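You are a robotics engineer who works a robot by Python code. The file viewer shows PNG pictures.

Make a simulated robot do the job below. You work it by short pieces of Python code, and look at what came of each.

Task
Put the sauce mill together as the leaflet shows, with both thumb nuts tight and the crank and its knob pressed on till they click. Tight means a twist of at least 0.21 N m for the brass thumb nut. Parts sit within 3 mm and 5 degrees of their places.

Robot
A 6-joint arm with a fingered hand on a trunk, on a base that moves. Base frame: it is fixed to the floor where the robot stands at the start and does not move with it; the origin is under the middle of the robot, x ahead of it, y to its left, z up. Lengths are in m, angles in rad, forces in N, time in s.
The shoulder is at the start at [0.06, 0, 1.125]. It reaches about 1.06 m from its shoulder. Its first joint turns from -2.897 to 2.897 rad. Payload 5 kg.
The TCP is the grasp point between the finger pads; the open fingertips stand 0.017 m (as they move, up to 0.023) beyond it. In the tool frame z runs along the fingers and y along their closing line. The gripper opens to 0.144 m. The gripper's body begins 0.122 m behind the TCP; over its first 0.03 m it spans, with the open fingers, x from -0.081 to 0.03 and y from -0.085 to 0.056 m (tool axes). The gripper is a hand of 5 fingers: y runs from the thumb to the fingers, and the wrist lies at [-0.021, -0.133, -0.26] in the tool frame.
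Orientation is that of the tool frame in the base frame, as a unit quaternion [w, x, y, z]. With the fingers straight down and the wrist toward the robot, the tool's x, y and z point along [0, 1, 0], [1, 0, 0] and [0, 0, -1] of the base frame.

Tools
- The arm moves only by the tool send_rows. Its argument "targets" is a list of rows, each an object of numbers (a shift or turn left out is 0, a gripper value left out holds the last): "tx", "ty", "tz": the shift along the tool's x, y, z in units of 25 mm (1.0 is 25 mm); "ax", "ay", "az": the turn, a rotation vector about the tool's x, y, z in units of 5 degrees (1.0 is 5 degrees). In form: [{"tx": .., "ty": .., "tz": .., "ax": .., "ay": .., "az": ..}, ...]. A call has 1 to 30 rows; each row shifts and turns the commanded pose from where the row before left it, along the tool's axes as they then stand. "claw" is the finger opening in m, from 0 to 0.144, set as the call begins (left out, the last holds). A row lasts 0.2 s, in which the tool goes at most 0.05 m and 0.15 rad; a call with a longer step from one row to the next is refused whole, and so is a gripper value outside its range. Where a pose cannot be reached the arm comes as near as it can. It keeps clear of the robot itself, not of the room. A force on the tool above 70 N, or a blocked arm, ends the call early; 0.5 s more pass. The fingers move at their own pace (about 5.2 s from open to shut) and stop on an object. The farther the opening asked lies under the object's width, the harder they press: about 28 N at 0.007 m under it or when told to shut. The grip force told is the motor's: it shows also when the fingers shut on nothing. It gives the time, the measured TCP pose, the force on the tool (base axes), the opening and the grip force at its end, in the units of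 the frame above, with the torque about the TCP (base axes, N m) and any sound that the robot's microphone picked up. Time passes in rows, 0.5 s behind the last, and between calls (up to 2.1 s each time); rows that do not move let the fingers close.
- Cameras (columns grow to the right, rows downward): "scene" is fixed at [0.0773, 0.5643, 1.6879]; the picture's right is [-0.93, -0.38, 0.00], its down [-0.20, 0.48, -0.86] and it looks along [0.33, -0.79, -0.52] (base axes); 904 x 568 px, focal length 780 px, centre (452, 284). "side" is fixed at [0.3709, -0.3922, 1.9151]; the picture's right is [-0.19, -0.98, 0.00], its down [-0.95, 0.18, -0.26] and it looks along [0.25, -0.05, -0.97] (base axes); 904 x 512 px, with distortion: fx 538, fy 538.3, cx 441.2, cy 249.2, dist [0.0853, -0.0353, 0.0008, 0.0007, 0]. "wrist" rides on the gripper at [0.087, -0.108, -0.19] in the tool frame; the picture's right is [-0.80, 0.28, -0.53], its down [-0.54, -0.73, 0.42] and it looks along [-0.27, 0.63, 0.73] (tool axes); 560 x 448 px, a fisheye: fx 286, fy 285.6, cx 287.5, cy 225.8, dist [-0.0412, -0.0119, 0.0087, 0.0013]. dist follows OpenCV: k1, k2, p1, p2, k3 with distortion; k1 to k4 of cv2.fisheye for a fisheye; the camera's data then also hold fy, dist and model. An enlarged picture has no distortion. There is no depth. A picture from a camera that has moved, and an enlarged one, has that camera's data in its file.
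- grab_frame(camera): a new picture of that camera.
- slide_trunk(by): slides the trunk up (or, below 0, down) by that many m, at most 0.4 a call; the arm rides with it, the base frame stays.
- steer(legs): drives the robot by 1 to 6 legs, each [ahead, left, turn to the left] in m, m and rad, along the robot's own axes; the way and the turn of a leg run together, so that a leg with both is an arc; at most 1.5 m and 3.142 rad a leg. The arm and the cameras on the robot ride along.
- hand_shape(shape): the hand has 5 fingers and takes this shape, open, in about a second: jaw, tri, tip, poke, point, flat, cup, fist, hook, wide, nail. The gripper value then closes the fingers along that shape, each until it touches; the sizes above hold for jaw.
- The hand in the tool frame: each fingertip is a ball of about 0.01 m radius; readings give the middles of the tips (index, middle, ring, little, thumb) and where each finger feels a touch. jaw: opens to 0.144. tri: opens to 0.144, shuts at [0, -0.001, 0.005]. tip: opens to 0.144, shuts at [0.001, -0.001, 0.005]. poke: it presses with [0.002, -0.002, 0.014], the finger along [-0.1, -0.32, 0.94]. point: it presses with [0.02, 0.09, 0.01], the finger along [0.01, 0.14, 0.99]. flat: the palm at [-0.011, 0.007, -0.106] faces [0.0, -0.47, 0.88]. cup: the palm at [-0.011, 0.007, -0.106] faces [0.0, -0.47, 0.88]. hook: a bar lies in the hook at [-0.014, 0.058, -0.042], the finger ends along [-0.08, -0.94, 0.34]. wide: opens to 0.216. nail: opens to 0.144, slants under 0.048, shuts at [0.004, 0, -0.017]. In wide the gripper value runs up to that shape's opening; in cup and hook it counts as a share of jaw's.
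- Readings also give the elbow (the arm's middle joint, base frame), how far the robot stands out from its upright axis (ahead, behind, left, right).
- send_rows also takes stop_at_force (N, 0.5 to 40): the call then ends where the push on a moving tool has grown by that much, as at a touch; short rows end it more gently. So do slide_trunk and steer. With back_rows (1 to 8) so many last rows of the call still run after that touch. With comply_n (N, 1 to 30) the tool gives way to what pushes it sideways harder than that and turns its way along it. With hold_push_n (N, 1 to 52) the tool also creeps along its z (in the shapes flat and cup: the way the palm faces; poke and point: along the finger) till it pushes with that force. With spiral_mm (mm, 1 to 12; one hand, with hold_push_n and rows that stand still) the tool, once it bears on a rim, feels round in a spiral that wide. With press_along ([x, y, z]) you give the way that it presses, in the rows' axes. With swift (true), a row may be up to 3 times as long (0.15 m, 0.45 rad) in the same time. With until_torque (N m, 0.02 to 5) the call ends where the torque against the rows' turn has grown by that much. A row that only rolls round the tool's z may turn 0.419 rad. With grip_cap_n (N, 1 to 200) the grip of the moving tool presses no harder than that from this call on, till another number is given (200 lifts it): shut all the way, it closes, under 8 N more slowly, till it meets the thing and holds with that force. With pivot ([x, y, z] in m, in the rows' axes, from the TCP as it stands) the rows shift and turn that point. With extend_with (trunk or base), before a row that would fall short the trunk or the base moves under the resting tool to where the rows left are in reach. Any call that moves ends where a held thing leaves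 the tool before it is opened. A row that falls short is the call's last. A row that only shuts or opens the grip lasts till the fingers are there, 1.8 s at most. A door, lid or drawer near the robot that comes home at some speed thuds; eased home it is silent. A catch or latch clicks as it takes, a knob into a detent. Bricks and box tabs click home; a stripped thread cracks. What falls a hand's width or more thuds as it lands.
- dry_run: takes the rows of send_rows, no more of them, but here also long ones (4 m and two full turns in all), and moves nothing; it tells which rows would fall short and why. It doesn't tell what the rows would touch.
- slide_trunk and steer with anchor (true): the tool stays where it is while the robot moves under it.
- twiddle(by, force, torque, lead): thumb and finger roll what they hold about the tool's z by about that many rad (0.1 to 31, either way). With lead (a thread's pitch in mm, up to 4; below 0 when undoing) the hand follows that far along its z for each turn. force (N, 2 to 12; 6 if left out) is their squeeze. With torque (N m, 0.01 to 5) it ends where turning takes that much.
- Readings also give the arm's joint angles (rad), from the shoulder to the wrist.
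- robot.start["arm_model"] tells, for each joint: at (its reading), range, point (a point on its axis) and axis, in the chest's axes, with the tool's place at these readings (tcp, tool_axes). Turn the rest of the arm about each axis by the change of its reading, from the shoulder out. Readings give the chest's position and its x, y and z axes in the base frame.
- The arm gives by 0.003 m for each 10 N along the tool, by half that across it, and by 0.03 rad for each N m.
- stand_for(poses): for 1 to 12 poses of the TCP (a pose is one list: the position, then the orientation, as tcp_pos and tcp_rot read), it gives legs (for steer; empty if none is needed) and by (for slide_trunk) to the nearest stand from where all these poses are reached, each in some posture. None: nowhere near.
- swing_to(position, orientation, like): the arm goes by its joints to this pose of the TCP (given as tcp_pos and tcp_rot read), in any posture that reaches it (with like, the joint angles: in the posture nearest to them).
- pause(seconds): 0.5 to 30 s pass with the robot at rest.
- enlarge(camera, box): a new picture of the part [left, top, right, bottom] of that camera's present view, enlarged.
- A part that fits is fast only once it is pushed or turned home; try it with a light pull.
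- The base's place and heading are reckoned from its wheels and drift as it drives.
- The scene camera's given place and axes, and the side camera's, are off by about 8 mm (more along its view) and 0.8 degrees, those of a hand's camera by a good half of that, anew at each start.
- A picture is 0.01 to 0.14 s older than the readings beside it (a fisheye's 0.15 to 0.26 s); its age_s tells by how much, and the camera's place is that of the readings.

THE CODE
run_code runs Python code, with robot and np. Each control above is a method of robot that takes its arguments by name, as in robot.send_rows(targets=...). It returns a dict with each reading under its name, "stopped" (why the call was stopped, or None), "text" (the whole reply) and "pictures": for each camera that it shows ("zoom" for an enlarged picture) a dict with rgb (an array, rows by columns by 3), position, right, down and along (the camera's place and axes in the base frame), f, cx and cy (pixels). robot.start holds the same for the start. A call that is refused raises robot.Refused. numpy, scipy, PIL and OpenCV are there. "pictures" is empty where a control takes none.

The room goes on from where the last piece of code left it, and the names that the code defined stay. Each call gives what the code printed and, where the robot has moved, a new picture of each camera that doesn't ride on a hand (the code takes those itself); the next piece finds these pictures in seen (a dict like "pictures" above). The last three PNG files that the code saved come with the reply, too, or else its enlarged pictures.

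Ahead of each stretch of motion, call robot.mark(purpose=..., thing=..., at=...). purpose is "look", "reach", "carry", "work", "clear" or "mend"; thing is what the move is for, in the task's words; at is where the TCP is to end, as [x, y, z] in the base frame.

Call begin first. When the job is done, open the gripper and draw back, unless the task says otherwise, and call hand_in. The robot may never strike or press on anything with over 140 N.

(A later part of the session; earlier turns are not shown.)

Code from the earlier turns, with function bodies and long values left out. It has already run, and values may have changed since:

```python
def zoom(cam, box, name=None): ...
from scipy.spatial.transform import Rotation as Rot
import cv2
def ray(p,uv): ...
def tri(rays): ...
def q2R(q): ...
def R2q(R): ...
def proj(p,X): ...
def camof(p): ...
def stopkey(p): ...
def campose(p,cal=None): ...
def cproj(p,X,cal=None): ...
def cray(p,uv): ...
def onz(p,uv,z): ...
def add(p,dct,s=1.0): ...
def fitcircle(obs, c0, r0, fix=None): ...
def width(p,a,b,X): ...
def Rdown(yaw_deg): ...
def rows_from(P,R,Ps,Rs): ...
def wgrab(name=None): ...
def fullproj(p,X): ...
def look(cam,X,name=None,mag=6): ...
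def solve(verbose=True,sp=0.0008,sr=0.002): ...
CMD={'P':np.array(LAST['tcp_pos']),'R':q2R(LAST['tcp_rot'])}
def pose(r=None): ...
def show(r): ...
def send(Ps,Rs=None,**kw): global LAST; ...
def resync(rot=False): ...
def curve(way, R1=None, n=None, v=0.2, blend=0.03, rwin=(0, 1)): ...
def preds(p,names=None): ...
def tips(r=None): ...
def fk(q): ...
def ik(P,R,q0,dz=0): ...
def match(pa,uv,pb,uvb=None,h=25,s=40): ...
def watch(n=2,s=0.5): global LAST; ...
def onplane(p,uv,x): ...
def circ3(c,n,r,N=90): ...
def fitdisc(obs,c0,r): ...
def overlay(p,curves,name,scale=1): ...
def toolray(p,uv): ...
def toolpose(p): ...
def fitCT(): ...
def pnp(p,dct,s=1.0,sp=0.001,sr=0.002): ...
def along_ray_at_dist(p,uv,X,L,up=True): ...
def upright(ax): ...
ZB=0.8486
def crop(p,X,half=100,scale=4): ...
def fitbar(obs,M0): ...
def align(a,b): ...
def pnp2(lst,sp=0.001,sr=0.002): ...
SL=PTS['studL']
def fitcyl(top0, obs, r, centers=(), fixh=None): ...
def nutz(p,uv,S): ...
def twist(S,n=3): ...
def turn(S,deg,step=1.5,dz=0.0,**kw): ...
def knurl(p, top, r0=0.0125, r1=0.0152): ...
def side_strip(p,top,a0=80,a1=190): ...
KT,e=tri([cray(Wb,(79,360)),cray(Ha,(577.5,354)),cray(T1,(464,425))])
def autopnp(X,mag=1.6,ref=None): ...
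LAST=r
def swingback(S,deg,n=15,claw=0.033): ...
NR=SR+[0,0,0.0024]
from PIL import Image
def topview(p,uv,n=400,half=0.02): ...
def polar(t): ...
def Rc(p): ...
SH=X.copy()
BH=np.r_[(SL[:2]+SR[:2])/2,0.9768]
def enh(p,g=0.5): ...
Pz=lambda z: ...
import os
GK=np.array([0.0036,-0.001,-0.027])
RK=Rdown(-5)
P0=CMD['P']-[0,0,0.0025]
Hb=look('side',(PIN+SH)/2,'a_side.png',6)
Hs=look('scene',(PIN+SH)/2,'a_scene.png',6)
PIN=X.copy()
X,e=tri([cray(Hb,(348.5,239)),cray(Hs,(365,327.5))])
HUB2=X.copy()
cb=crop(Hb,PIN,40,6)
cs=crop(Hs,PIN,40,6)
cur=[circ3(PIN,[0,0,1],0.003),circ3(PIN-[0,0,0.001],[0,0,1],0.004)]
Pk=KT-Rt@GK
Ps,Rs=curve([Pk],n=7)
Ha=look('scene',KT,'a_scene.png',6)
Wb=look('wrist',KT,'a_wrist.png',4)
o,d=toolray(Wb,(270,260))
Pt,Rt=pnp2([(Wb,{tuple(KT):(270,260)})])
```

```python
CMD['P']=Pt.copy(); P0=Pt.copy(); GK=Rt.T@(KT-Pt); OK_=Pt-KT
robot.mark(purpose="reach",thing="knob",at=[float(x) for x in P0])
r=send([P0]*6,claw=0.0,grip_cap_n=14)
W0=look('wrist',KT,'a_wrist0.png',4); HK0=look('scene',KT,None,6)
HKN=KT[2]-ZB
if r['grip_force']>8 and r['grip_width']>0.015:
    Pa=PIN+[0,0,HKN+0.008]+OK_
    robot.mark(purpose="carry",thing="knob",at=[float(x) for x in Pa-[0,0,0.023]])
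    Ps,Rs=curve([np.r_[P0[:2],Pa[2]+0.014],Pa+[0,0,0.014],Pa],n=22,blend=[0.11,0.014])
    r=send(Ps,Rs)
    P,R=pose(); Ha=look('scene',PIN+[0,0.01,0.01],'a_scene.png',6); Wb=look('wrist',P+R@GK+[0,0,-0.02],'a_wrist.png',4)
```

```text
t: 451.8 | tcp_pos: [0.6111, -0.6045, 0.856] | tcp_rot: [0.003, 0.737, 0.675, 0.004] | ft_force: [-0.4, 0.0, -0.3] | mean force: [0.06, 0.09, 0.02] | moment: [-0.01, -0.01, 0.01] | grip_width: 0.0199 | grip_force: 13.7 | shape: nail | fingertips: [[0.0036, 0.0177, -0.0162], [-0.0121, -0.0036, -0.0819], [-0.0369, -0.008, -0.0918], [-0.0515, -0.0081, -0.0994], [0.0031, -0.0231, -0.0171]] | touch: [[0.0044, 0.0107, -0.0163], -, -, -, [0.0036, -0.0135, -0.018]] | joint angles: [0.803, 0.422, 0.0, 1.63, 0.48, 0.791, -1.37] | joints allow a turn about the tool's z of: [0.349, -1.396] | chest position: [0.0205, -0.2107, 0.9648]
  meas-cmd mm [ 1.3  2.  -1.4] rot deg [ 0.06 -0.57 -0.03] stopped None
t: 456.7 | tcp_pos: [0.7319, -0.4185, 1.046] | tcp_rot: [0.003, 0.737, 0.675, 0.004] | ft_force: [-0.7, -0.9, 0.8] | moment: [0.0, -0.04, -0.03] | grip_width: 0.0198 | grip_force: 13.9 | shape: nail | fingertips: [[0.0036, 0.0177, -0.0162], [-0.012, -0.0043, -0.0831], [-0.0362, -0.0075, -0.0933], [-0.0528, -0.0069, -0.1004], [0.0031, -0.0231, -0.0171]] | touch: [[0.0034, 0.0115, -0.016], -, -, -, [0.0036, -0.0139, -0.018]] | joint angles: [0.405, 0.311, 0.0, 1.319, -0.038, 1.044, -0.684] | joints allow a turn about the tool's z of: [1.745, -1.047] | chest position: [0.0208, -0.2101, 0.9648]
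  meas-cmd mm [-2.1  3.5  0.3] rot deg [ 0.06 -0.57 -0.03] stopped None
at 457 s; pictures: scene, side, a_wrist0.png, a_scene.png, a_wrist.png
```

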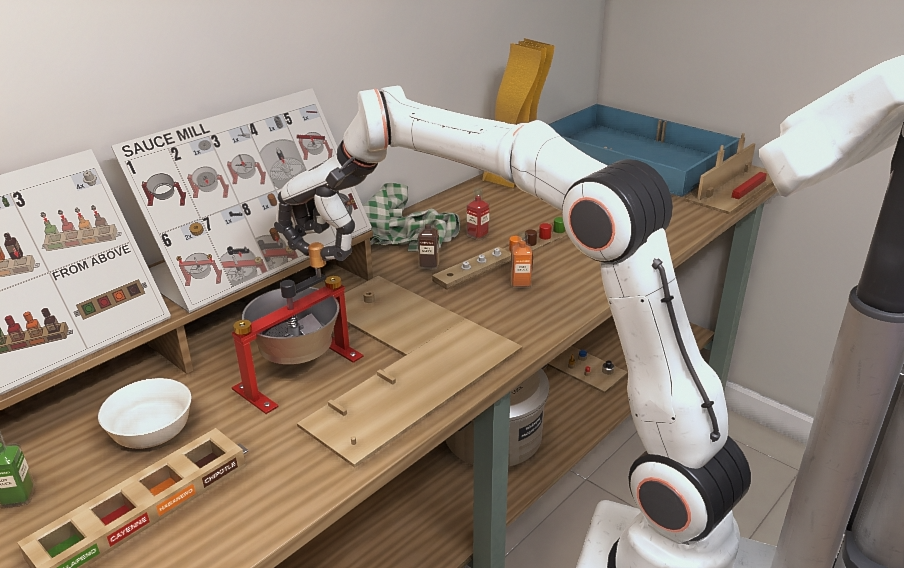

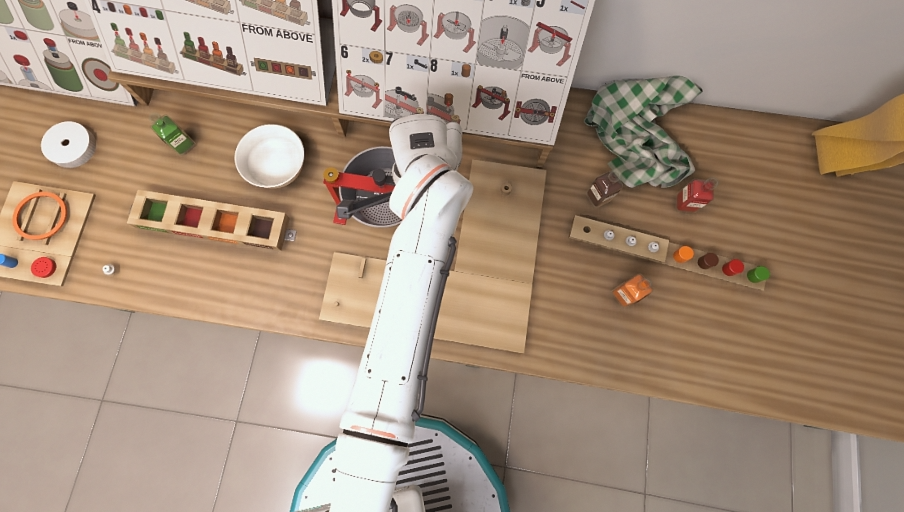

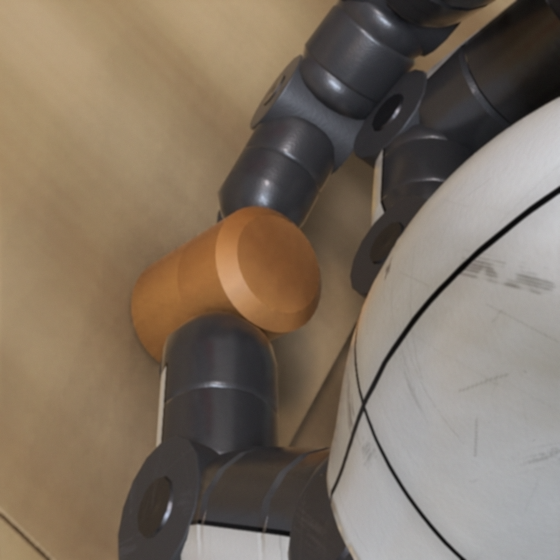

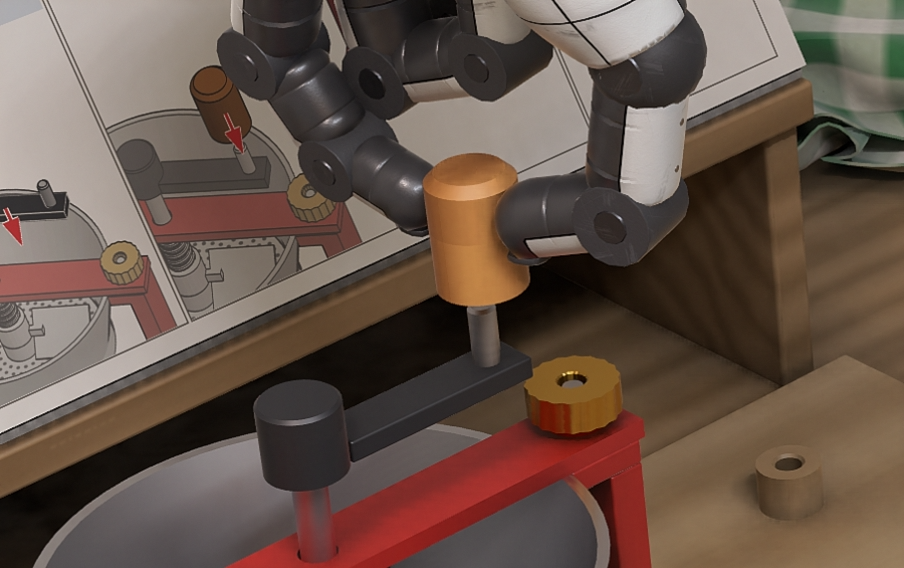

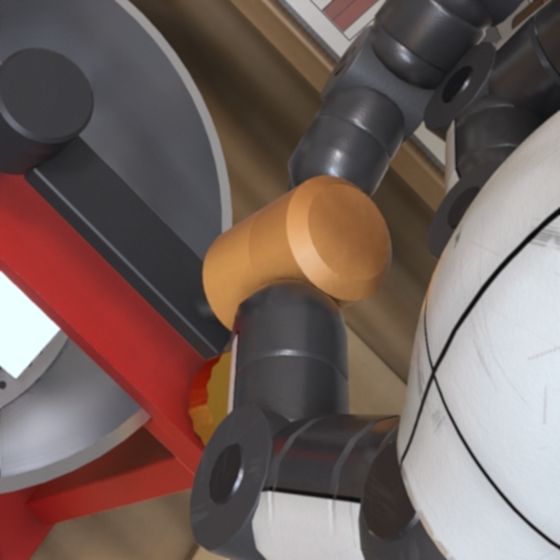

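```python
WL=look('wrist',SL,'a_wristL.png',6); print(cproj(WL,SL),cproj(Wb,HUB2))
P,R=pose(); KC=P+R@GK
cw=crop(Wb,KC+[0,0,-0.018],110,4); cs=crop(Ha,KC-[0,0,0.024],110,4)
Image.fromarray(cw['rgb']).save('o1.png'); Image.fromarray(cs['rgb']).save('o3.png')
```

```text
[328.2819 311.6932] [44.303  99.8112]
at 457 s; pictures: a_wristL.png, o1.png, o3.png
```

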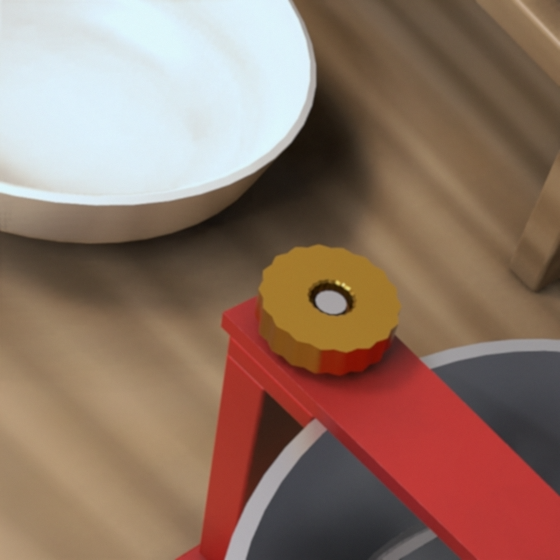

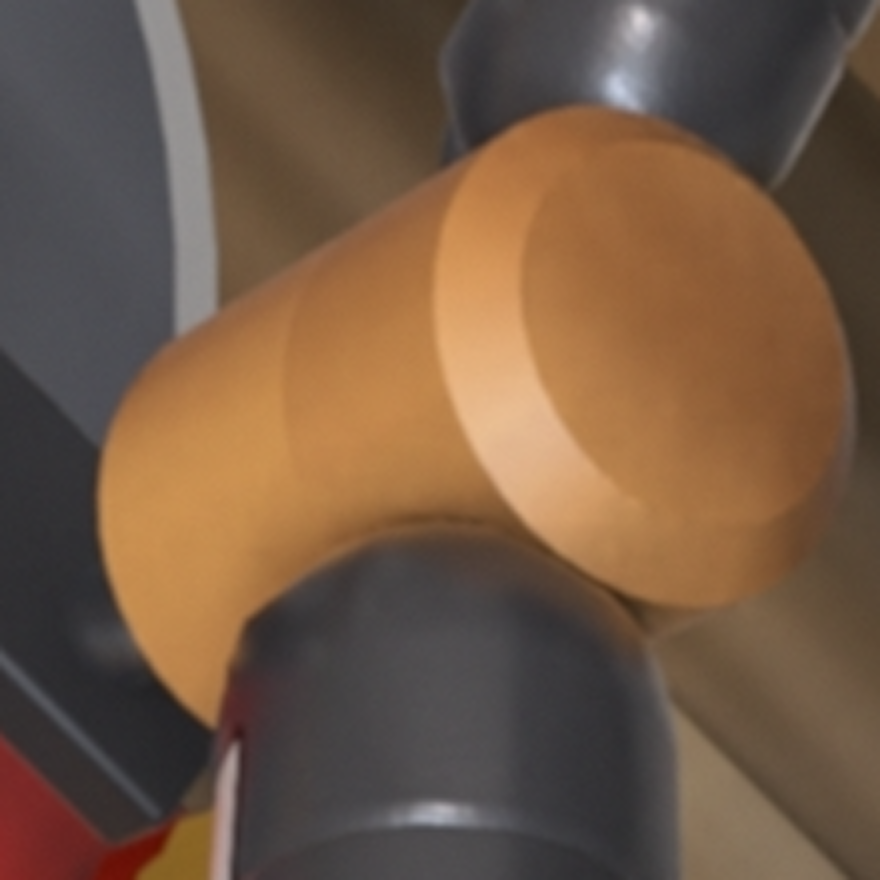

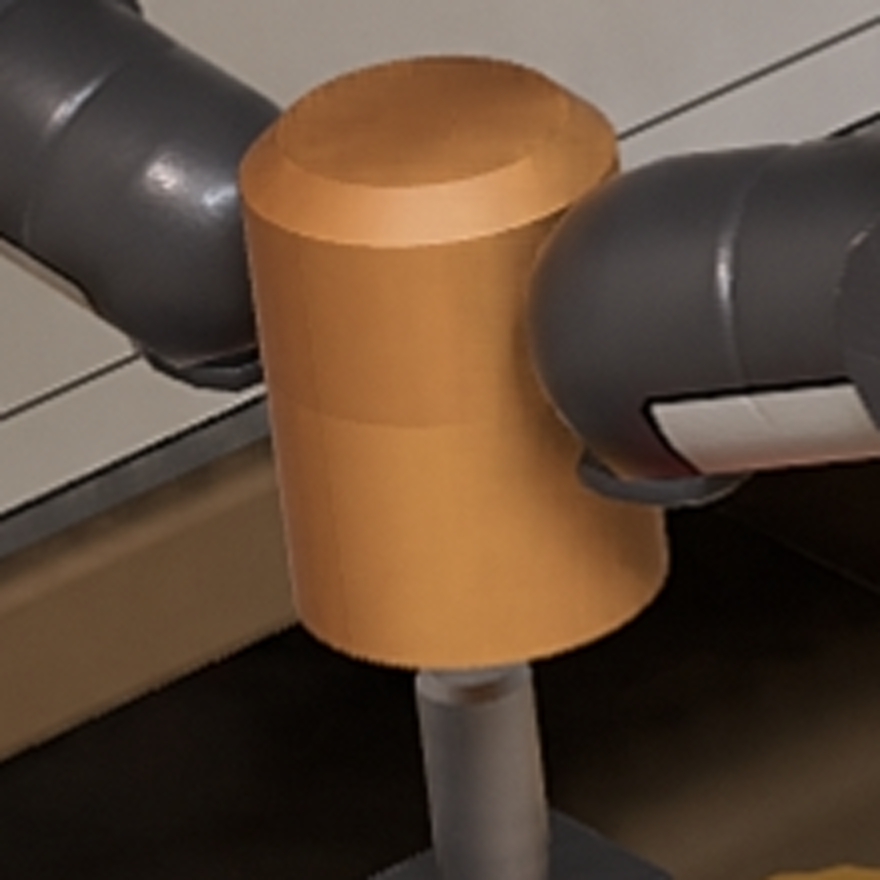

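```python
Pt,Rt=pnp2([(WL,{'studL':(331,302)}),(Wb,{tuple(HUB2):(45.5,94)})]); print(Pt,pose()[0])
obs=[(cw,0,[(433,300),(445,380),(480,462),(530,535),(620,595),(700,608),(445,215),(590,104),(790,570)]),
     (cw,1,[(98,500),(110,580),(150,665),(205,724),(108,435),(140,375)]),
     (cs,0,[(390,246),(310,237),(255,210),(239,175),(470,239),(550,214),(619,150)]),
     (cs,1,[(450,670),(370,663),(310,630),(530,661),(610,634),(655,595),(668,560)])]
ct,nn,hh=fitcyl(KC-[0,0,0.003],obs,0.013,fixh=HKN-0.003)
ct2,nn2,hh2=fitcyl(KC-[0,0,0.003],obs,0.013)
print('bottom',ct-nn*hh,ct2-nn2*hh2,'in tool',Rt.T@(ct+nn*0.003-Pt),Rt.T@(ct2+nn2*0.003-Pt),GK,'PIN',PIN)
fitcyl(KC,obs[:2],0.013,fixh=HKN-0.003); fitcyl(KC,obs[2:],0.013,fixh=HKN-0.003)
o,d=toolray(cw,(682,332)); g=o+d*(GK[2]-o[2])/d[2]; print('top by tool',g,Pt+Rt@g,cproj(cs,Pt+Rt@g),'seen (427,120)')
o,d=toolray(W0,(277,263)); print('at grasp',o+d*(GK[2]-o[2])/d[2])
cur=[circ3(ct,nn,0.013),circ3(ct-nn*hh,nn,0.013),circ3(HUB2-[0,0,0.001],[0,0,1],0.012),circ3(PIN-[0,0,0.001],[0,0,1],0.004),circ3(NR,[0,0,1],0.014),circ3(np.r_[BH[:2],0.9705],[0,0,1],0.0807,300)]
overlay(Wb,cur,'o2.png',2); overlay(cs,cur,'o1.png')
overlay(crop(HK0,KT-[0,0,0.018],110,4),[circ3(KT-[0,0,0.003],[0,0,1],0.013),circ3(KT-[0,0,HKN],[0,0,1],0.013)],'o3.png')
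```

```text
pnp [-0.0008 -0.0003 -0.0008 -0.0015  0.0023  0.0015] err [-0.6  1.3  0.5 -1.1]
[ 0.7313 -0.4187  1.0468] [ 0.7319 -0.4185  1.046 ]
cyl [ 0.7307 -0.4176  1.0696] tilt [ 1.7146 -1.3771] h 0.03265314502520585 res [ 0.   0.  -0.   0.2  0.2  0.1  0.1  0.5  0.2 -0.1 -0.1  0.   0.1 -0.1 -0.2 -0.2 -0.1 -0.1  0.2 -0.1 -0.2  0.   0.2  0.3  0.   0.2  0.2 -0.1 -0.   0.2]
cyl [ 0.7304 -0.4173  1.0702] tilt [ 0.9228 -0.3765] h 0.03343208499729426 res [-0.1 -0.1 -0.1  0.2  0.2  0.2  0.   0.4  0.1  0.  -0.   0.1  0.1 -0.  -0.1 -0.   0.1  0.1  0.2 -0.  -0.   0.1 -0.   0.1 -0.  -0.1  0.  -0.2 -0. ]
bottom [ 0.7297 -0.4168  1.037 ] [ 0.7299 -0.4171  1.0368] in tool [ 0.0009 -0.0004 -0.0258] [ 0.0013 -0.0007 -0.0265] [ 0.0031 -0.0012 -0.0268] PIN [ 0.7328 -0.4188  1.0289]
cyl [ 0.7289 -0.4159  1.0729] tilt [ 1.4161 -0.4641] h 0.03258833223141134 res [-0.1 -0.1 -0.1  0.2  0.1 -0.  -0.   0.2 -0.2  0.   0.   0.   0.  -0.  -0.1  0. ]
cyl [ 0.7238 -0.4072  1.0764] tilt [ 1.5112 -1.4444] h 0.03259877751825646 res [-0.   0.  -0.1 -0.   0.  -0.1 -0.   0.1  0.1 -0.2  0.1  0.1 -0.2 -0.   0. ]
top by tool [ 0.0013 -0.0008 -0.0268] [ 0.7304 -0.4172  1.0735] [425.0472 117.6881] seen (427,120)
at grasp [ 0.0015 -0.0009 -0.0268]
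at 457 s; pictures: o2.png, o1.png, o3.png
```

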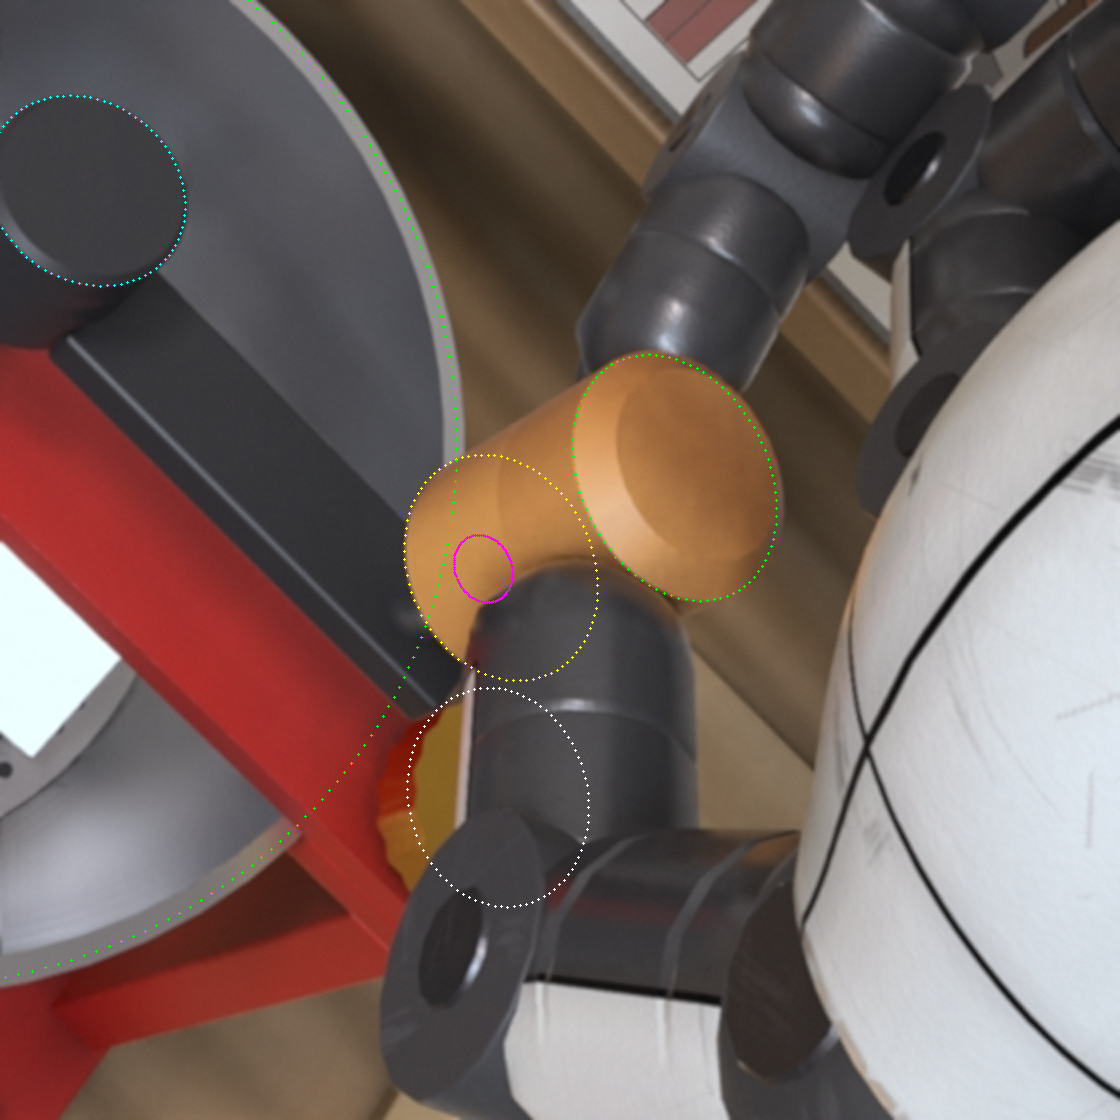

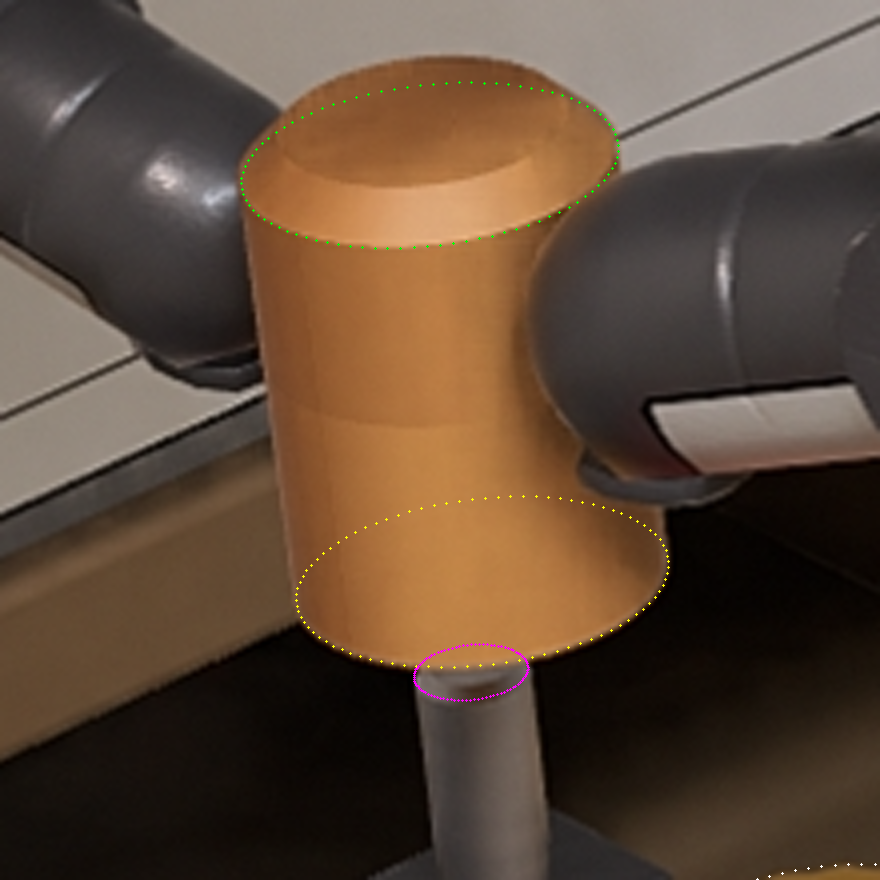

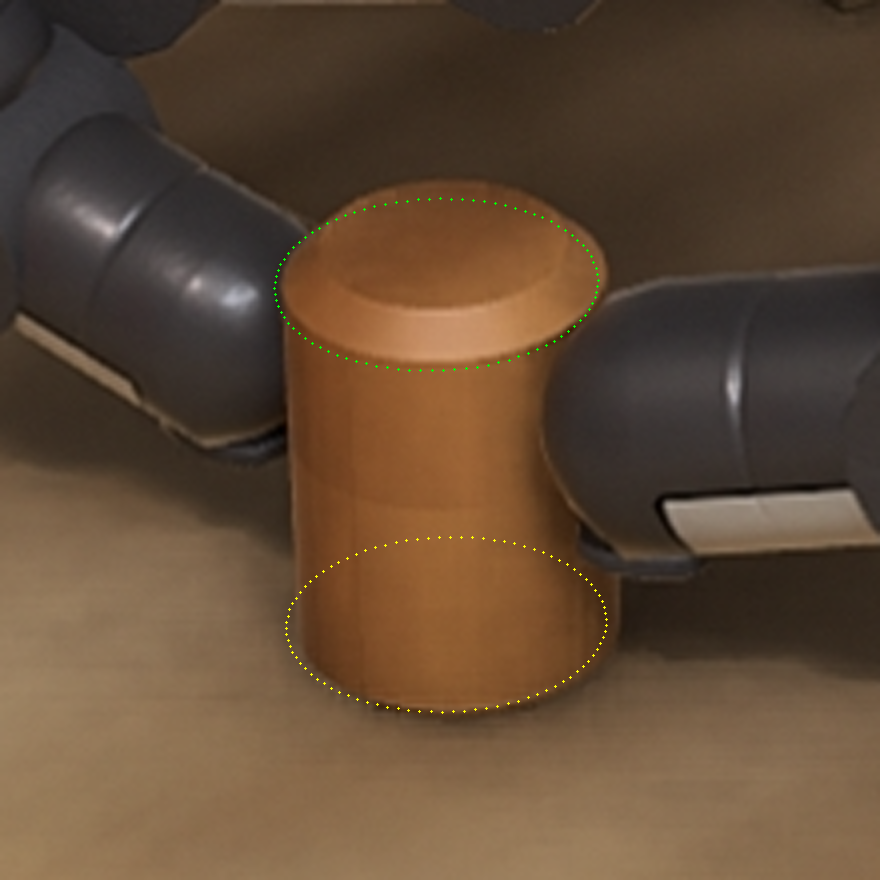

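```python
B=np.array([0.7298,-0.4170,1.037]); n_=np.array([0.021,-0.013,1]); n_/=np.linalg.norm(n_)
Q=Rot.from_rotvec(np.cross(n_,[0,0,1])).as_matrix()
CMD['P']=Pt.copy(); off=Q@(Pt-B); R1=Q@CMD['R']
Pz=lambda z: PIN+[0,0,z]+off
robot.mark(purpose="carry",thing="knob",at=[float(x) for x in Pz(-0.016)])
Ps,Rs=curve([Pz(0.003)],R1,n=4)
for z in np.arange(0.0015,-0.0181,-0.0015): Ps.append(Pz(z)); Rs.append(R1)
r=send(Ps,Rs,stop_at_force=4)
P,R=pose(); print('depth by reading',(Pz(0)-P)[2])
Ha=look('scene',PIN+[0,0.01,0.0],'a_scene.png',6); Wb=look('wrist',P+R@GK+[0,0,-0.02],'a_wrist.png',4)
```

```text
t: 460.5 | tcp_pos: [0.7362, -0.4216, 1.0193] | tcp_rot: [0.015, 0.738, 0.675, 0.006] | ft_force: [0.0, -0.8, -0.7] | moment: [0.01, 0.0, 0.02] | grip_width: 0.0198 | grip_force: 14.3 | shape: nail | fingertips: [[0.0036, 0.0177, -0.0162], [-0.012, -0.0043, -0.0831], [-0.0362, -0.0075, -0.0933], [-0.0528, -0.0069, -0.1004], [0.0031, -0.0231, -0.0171]] | touch: [[0.0044, 0.0111, -0.0157], -, -, -, [0.0042, -0.014, -0.0182]] | joint angles: [0.405, 0.305, 0.0, 1.395, 0.012, 0.934, -0.681] | joints allow a turn about the tool's z of: [1.92, -1.222] | chest position: [0.0208, -0.2102, 0.9648]
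  meas-cmd mm [ 2.1 -1.3 -1.4] rot deg [-0.06 -0.47 -0.1 ] stopped None
depth by reading 0.01941443159876144
at 461 s; pictures: scene, side, a_scene.png, a_wrist.png
```

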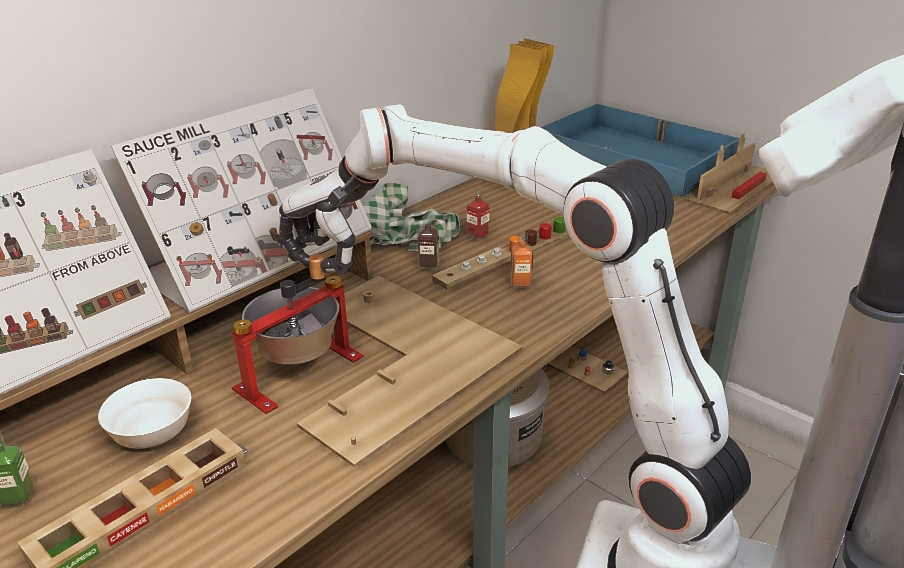

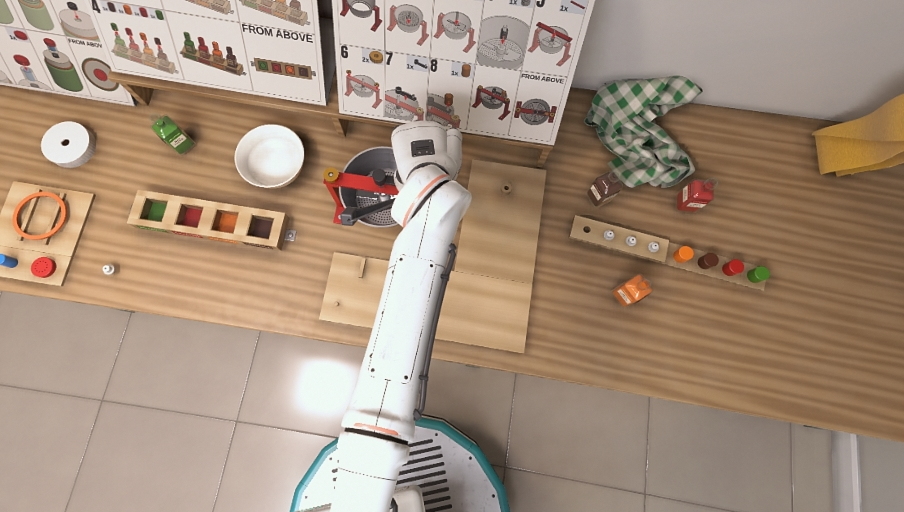

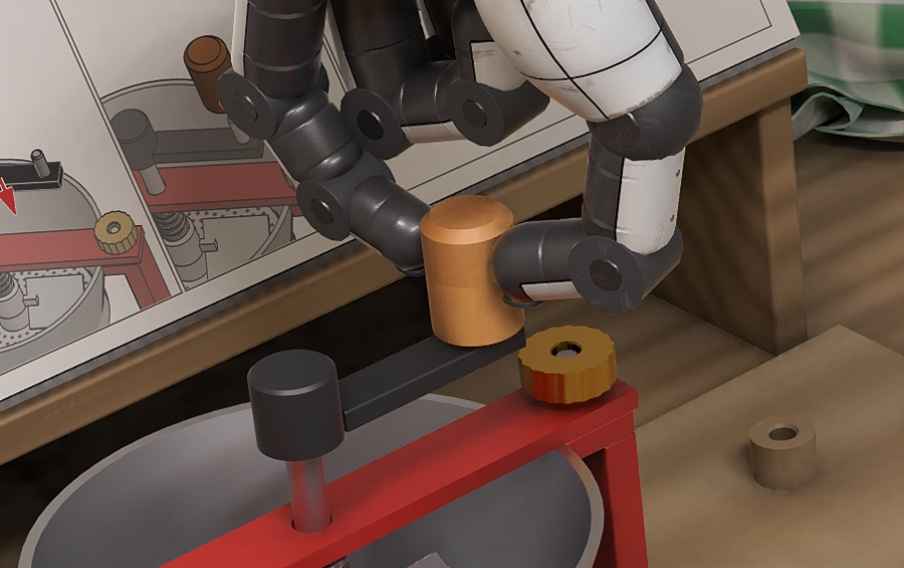

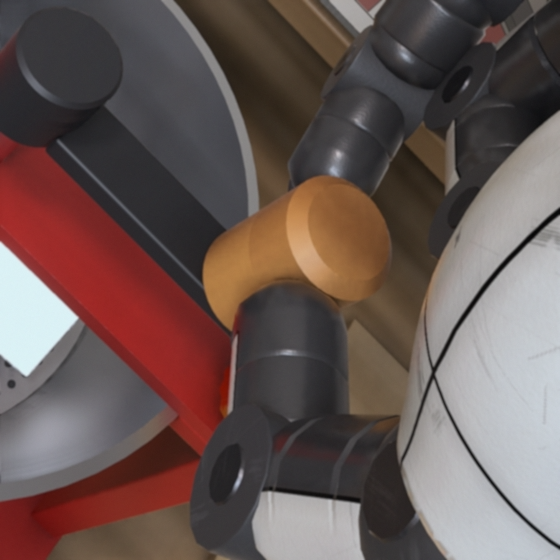

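```python
HaA=Ha; P0=CMD['P'].copy()
robot.mark(purpose="work",thing="knob",at=[float(x) for x in P0-[0,0,0.003]])
r=send([P0-[0,0,0.0008*i] for i in range(1,11)],stop_at_force=6)
watch(1)
P,R=pose(); print('depth by reading',(Pz(0)-P)[2])
Ha=look('scene',PIN+[0,0.01,0.0],'a_scene.png',6)
Image.fromarray(np.hstack([cv2.resize(x['rgb'][180:540,230:560],None,fx=2,fy=2,interpolation=cv2.INTER_CUBIC) for x in (HaA,Ha)])).save('o1.png')
```

```text
t: 462.7 | tcp_pos: [0.735, -0.4226, 1.0173] | tcp_rot: [0.015, 0.738, 0.675, 0.007] | ft_force: [-0.7, -1.8, 3.2] | moment: [0.0, 0.02, 0.0] | grip_width: 0.0199 | grip_force: 13.8 | shape: nail | fingertips: [[0.0044, 0.0184, -0.0168], [-0.012, -0.0043, -0.0831], [-0.0362, -0.0075, -0.0933], [-0.0528, -0.0069, -0.1004], [0.0031, -0.0231, -0.0171]] | touch: [[0.0045, 0.0113, -0.0163], -, -, -, [0.0027, -0.0137, -0.0173]] | joint angles: [0.407, 0.307, 0.0, 1.398, 0.017, 0.929, -0.684] | joints allow a turn about the tool's z of: [1.92, -1.222] | chest position: [0.0206, -0.2102, 0.9648] | heard: snap | stopped in row 8: the force on the tool changed by as much as was asked; the commanded pose now lies on the row's line, as far along as the tool got
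  meas-cmd mm [ 0.9 -2.3  4.6] rot deg [ 0.02 -0.55 -0.1 ] stopped stopped in row 8: the force on the tool changed by as much as was asked; the commanded pose now lies on the row's line, as far along as the tool got
463.3 [0.7352, -0.4225, 1.0174] w 0.0199 gf 14.0 [0.0044, 0.0184, -0.0168] [0.0031, -0.0231, -0.0171] mid [-0.012, -0.0043, -0.0831] touch [[0.0039, 0.0111, -0.0162], None, None, None, [0.0031, -0.0138, -0.0184]] F [-1.14, -1.32, 2.68] [0.02, 0.0, 0.01] 
depth by reading 0.021314431598761452
at 463 s; pictures: scene, side, a_scene.png, o1.png
```

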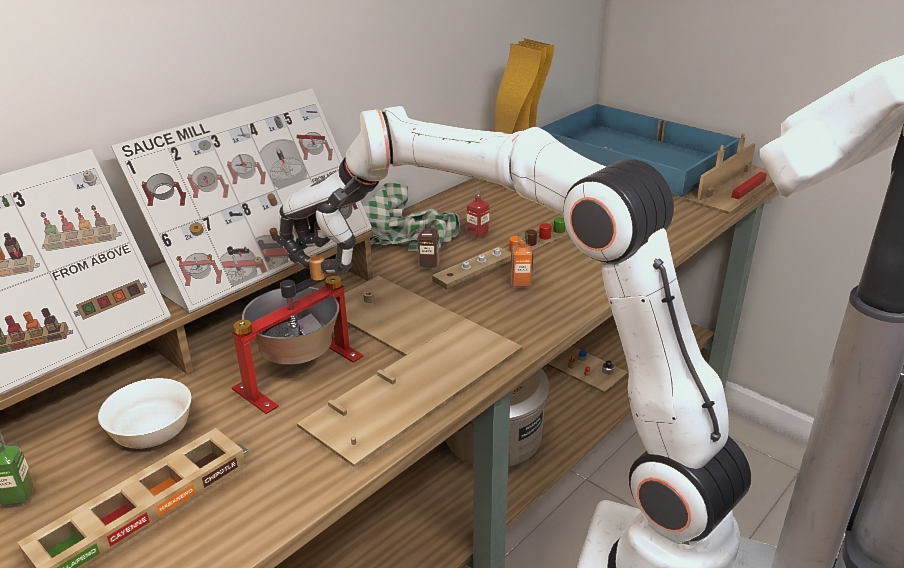

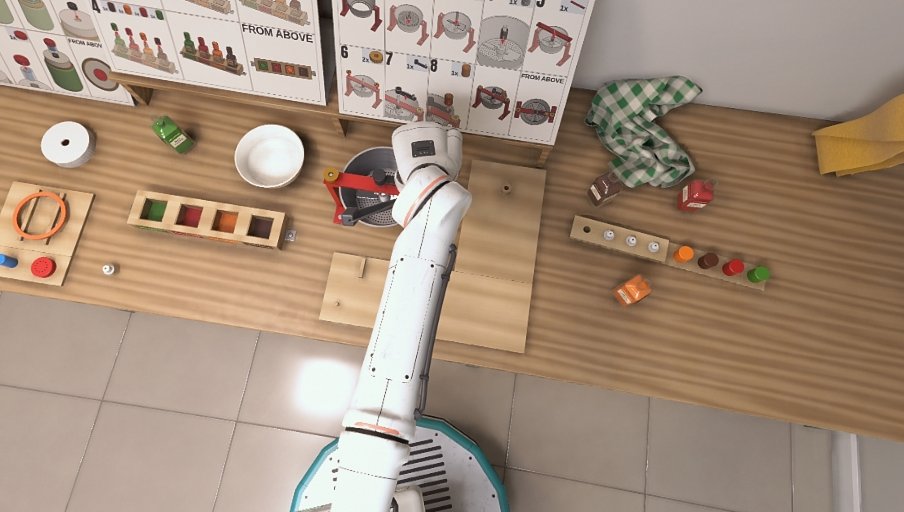

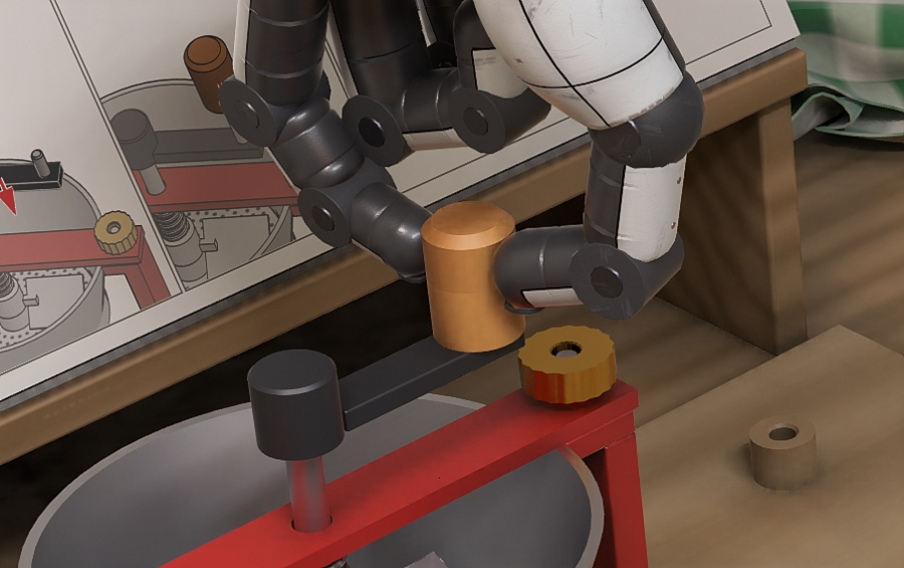

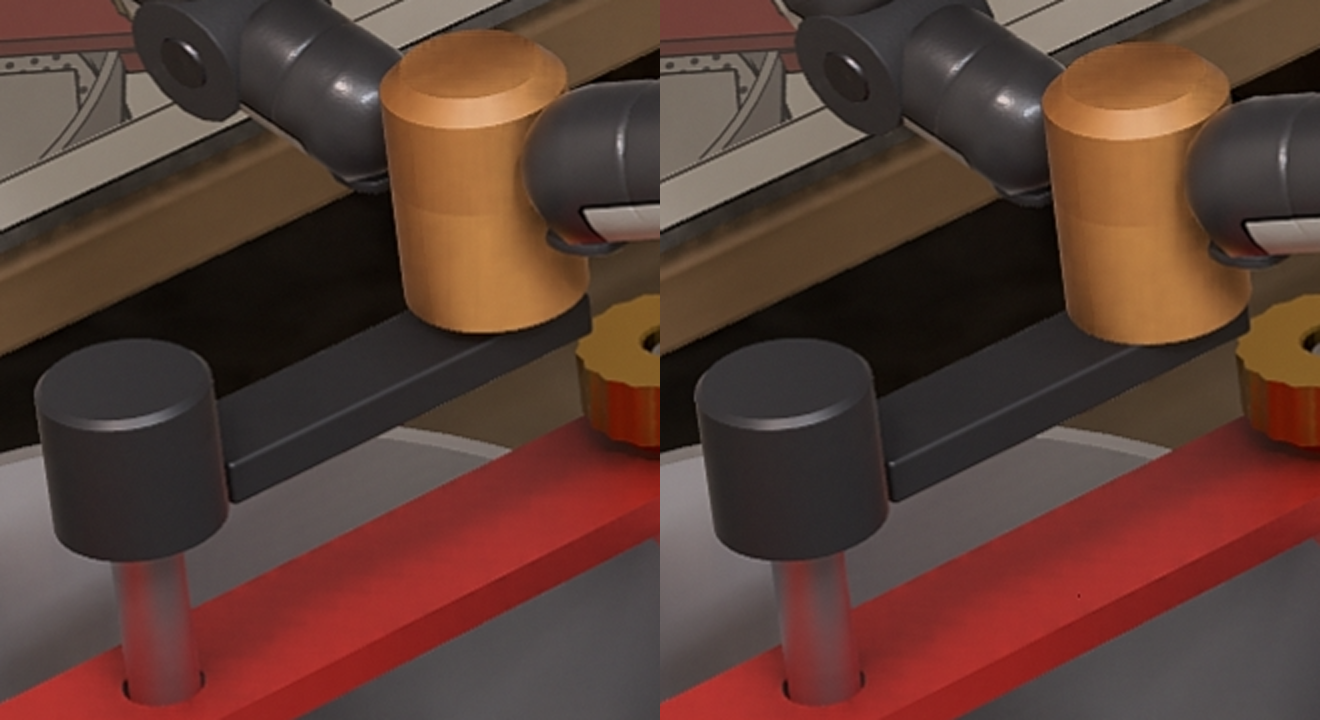

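```python
CMD['P']=P0-[0,0,0.0035]; P1=CMD['P'].copy()
robot.mark(purpose="work",thing="knob",at=[float(x) for x in P1+[0,0,0.005]])
r=send([P1+[0,0,z] for z in (0.0012,0.0024,0.0034,0.0043,0.005)],stop_at_force=5.5)
watch(1)
Hp=look('scene',PIN+[0,0.01,0.0],'a_scene.png',6)
Image.fromarray(np.hstack([cv2.resize(x['rgb'][180:540,230:560],None,fx=2,fy=2,interpolation=cv2.INTER_CUBIC) for x in (Ha,Hp)])).save('o1.png')
```

```text
t: 464.5 | tcp_pos: [0.7363, -0.4209, 1.0199] | tcp_rot: [0.015, 0.738, 0.675, 0.006] | ft_force: [0.2, 1.0, -3.1] | moment: [-0.05, 0.04, 0.01] | grip_width: 0.0192 | grip_force: 13.6 | shape: nail | fingertips: [[0.0038, 0.0182, -0.0153], [-0.012, -0.0043, -0.0831], [-0.0362, -0.0075, -0.0933], [-0.0528, -0.0069, -0.1004], [0.0031, -0.0231, -0.0171]] | touch: [[0.003, 0.0103, -0.0157], -, -, -, [0.0042, -0.0139, -0.0179]] | joint angles: [0.403, 0.307, 0.0, 1.393, 0.01, 0.937, -0.681] | joints allow a turn about the tool's z of: [1.92, -1.222] | chest position: [0.021, -0.2101, 0.9647]
  meas-cmd mm [ 2.2 -0.6 -2.3] rot deg [-0.06 -0.47 -0.1 ] stopped None
465.0 [0.7366, -0.4211, 1.0204] w 0.0185 gf 13.8 [0.0038, 0.0182, -0.0153] [0.0031, -0.0231, -0.0171] mid [-0.012, -0.0043, -0.0831] touch [[0.0028, 0.0114, -0.0162], None, None, None, [0.004, -0.0157, -0.0178]] F [0.05, 1.35, -4.15] [-0.05, 0.03, 0.03]
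at 465 s; pictures: scene, side, a_scene.png, o1.png
```

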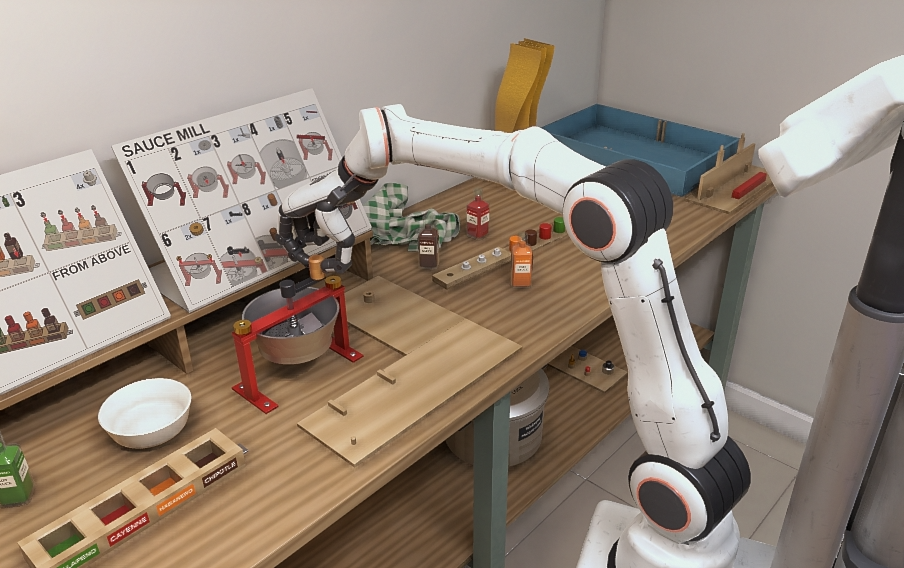

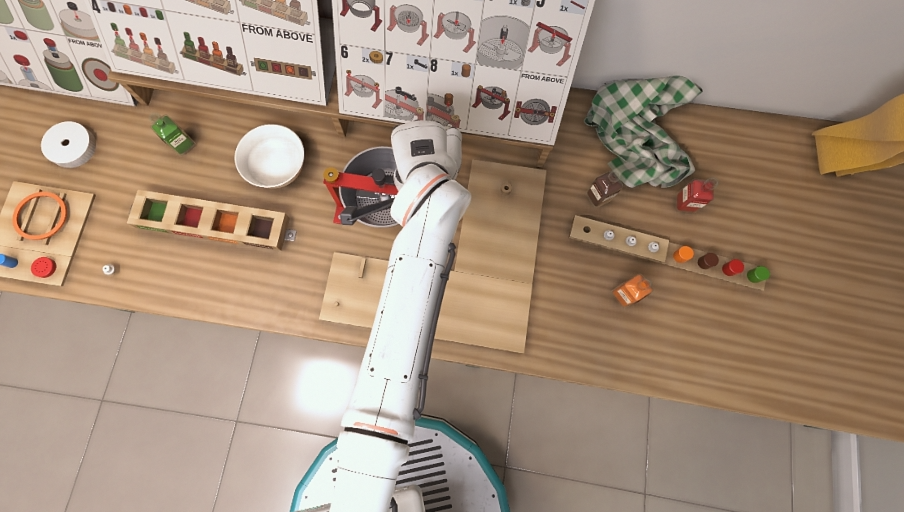

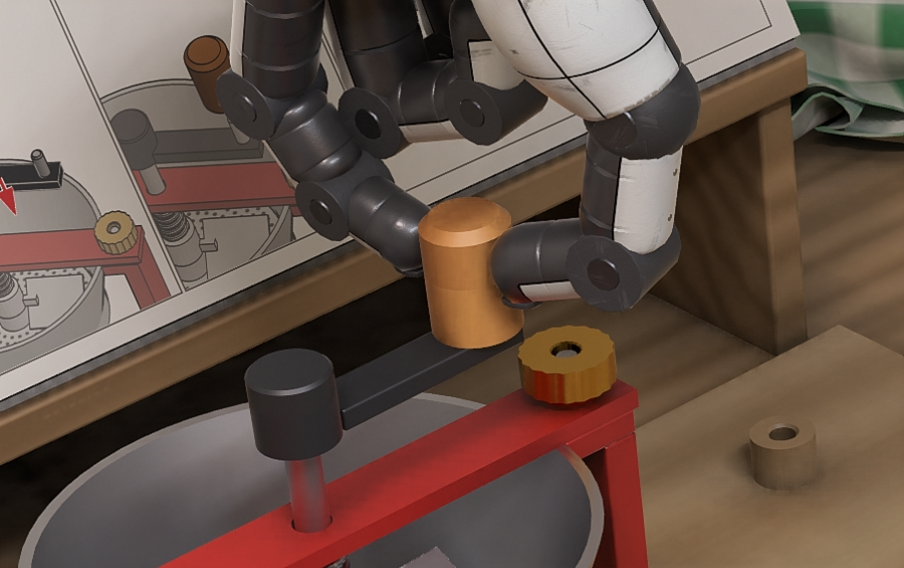

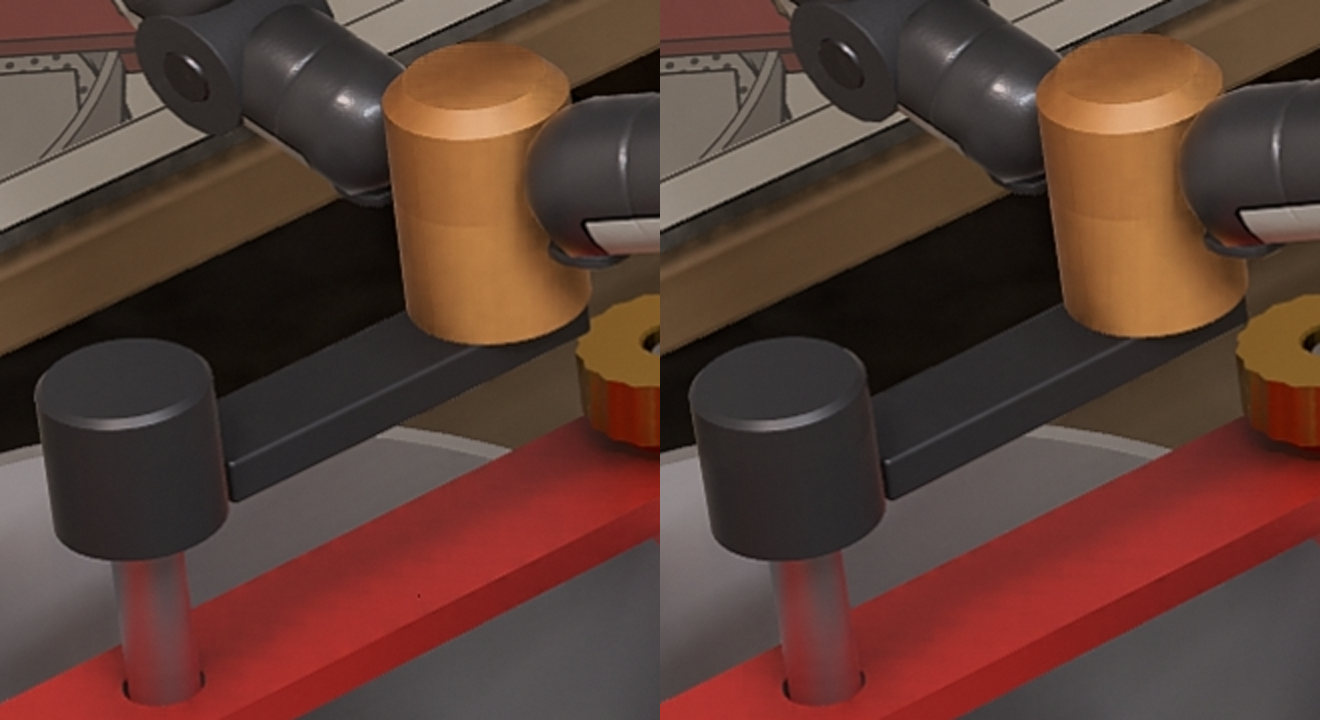

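```python
P0=CMD['P']-[0,0,0.003]; PE=np.array([0.58,-0.57,1.13])
robot.mark(purpose="clear",thing="knob",at=[float(x) for x in PE])
r=send([P0,P0,P0,P0+[0,0,0.001],P0+[0,0,0.004]],claw=0.046)
Ps,Rs=curve([P0+[0,0,0.075],PE],n=16,blend=[0.035])
r=send(Ps,Rs)
Hb=look('side',np.r_[BH[:2],0.96],'a_side.png',5); Hs=look('scene',np.r_[BH[:2],0.975],'a_scene.png',5)
```

```text
t: 466.5 | tcp_pos: [0.7351, -0.4232, 1.0224] | tcp_rot: [0.015, 0.738, 0.675, 0.006] | ft_force: [0.8, 0.1, 0.2] | moment: [-0.02, -0.01, 0.0] | grip_width: 0.0443 | grip_force: 0.1 | shape: nail | fingertips: [[0.0025, 0.0331, -0.0165], [-0.0112, -0.0053, -0.0676], [-0.0353, -0.0101, -0.081], [-0.0521, -0.0106, -0.0909], [0.0018, -0.0353, -0.0181]] | joint angles: [0.405, 0.305, 0.0, 1.386, 0.007, 0.944, -0.682] | joints allow a turn about the tool's z of: [1.92, -1.222] | chest position: [0.0208, -0.2102, 0.9648]
  meas-cmd mm [ 1.  -2.9 -0.8] rot deg [-0.06 -0.47 -0.1 ] stopped None
t: 470.6 | tcp_pos: [0.5795, -0.5725, 1.1273] | tcp_rot: [0.015, 0.738, 0.675, 0.007] | ft_force: [0.2, 0.2, 0.0] | moment: [-0.01, -0.02, -0.01] | grip_width: 0.0443 | grip_force: 0.2 | shape: nail | fingertips: [[0.0025, 0.0331, -0.0165], [-0.0118, -0.0054, -0.0673], [-0.0349, -0.0098, -0.0786], [-0.0517, -0.0124, -0.0875], [0.0018, -0.0353, -0.0181]] | joint angles: [0.805, 0.194, 0.0, 1.278, 0.07, 1.368, -1.178] | joints allow a turn about the tool's z of: [2.269, -0.873] | chest position: [0.0203, -0.2105, 0.9648]
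  meas-cmd mm [-0.5 -2.5 -2.7] rot deg [ 0.02 -0.55 -0.1 ] stopped None
at 471 s; pictures: scene, side, a_side.png, a_scene.png
```

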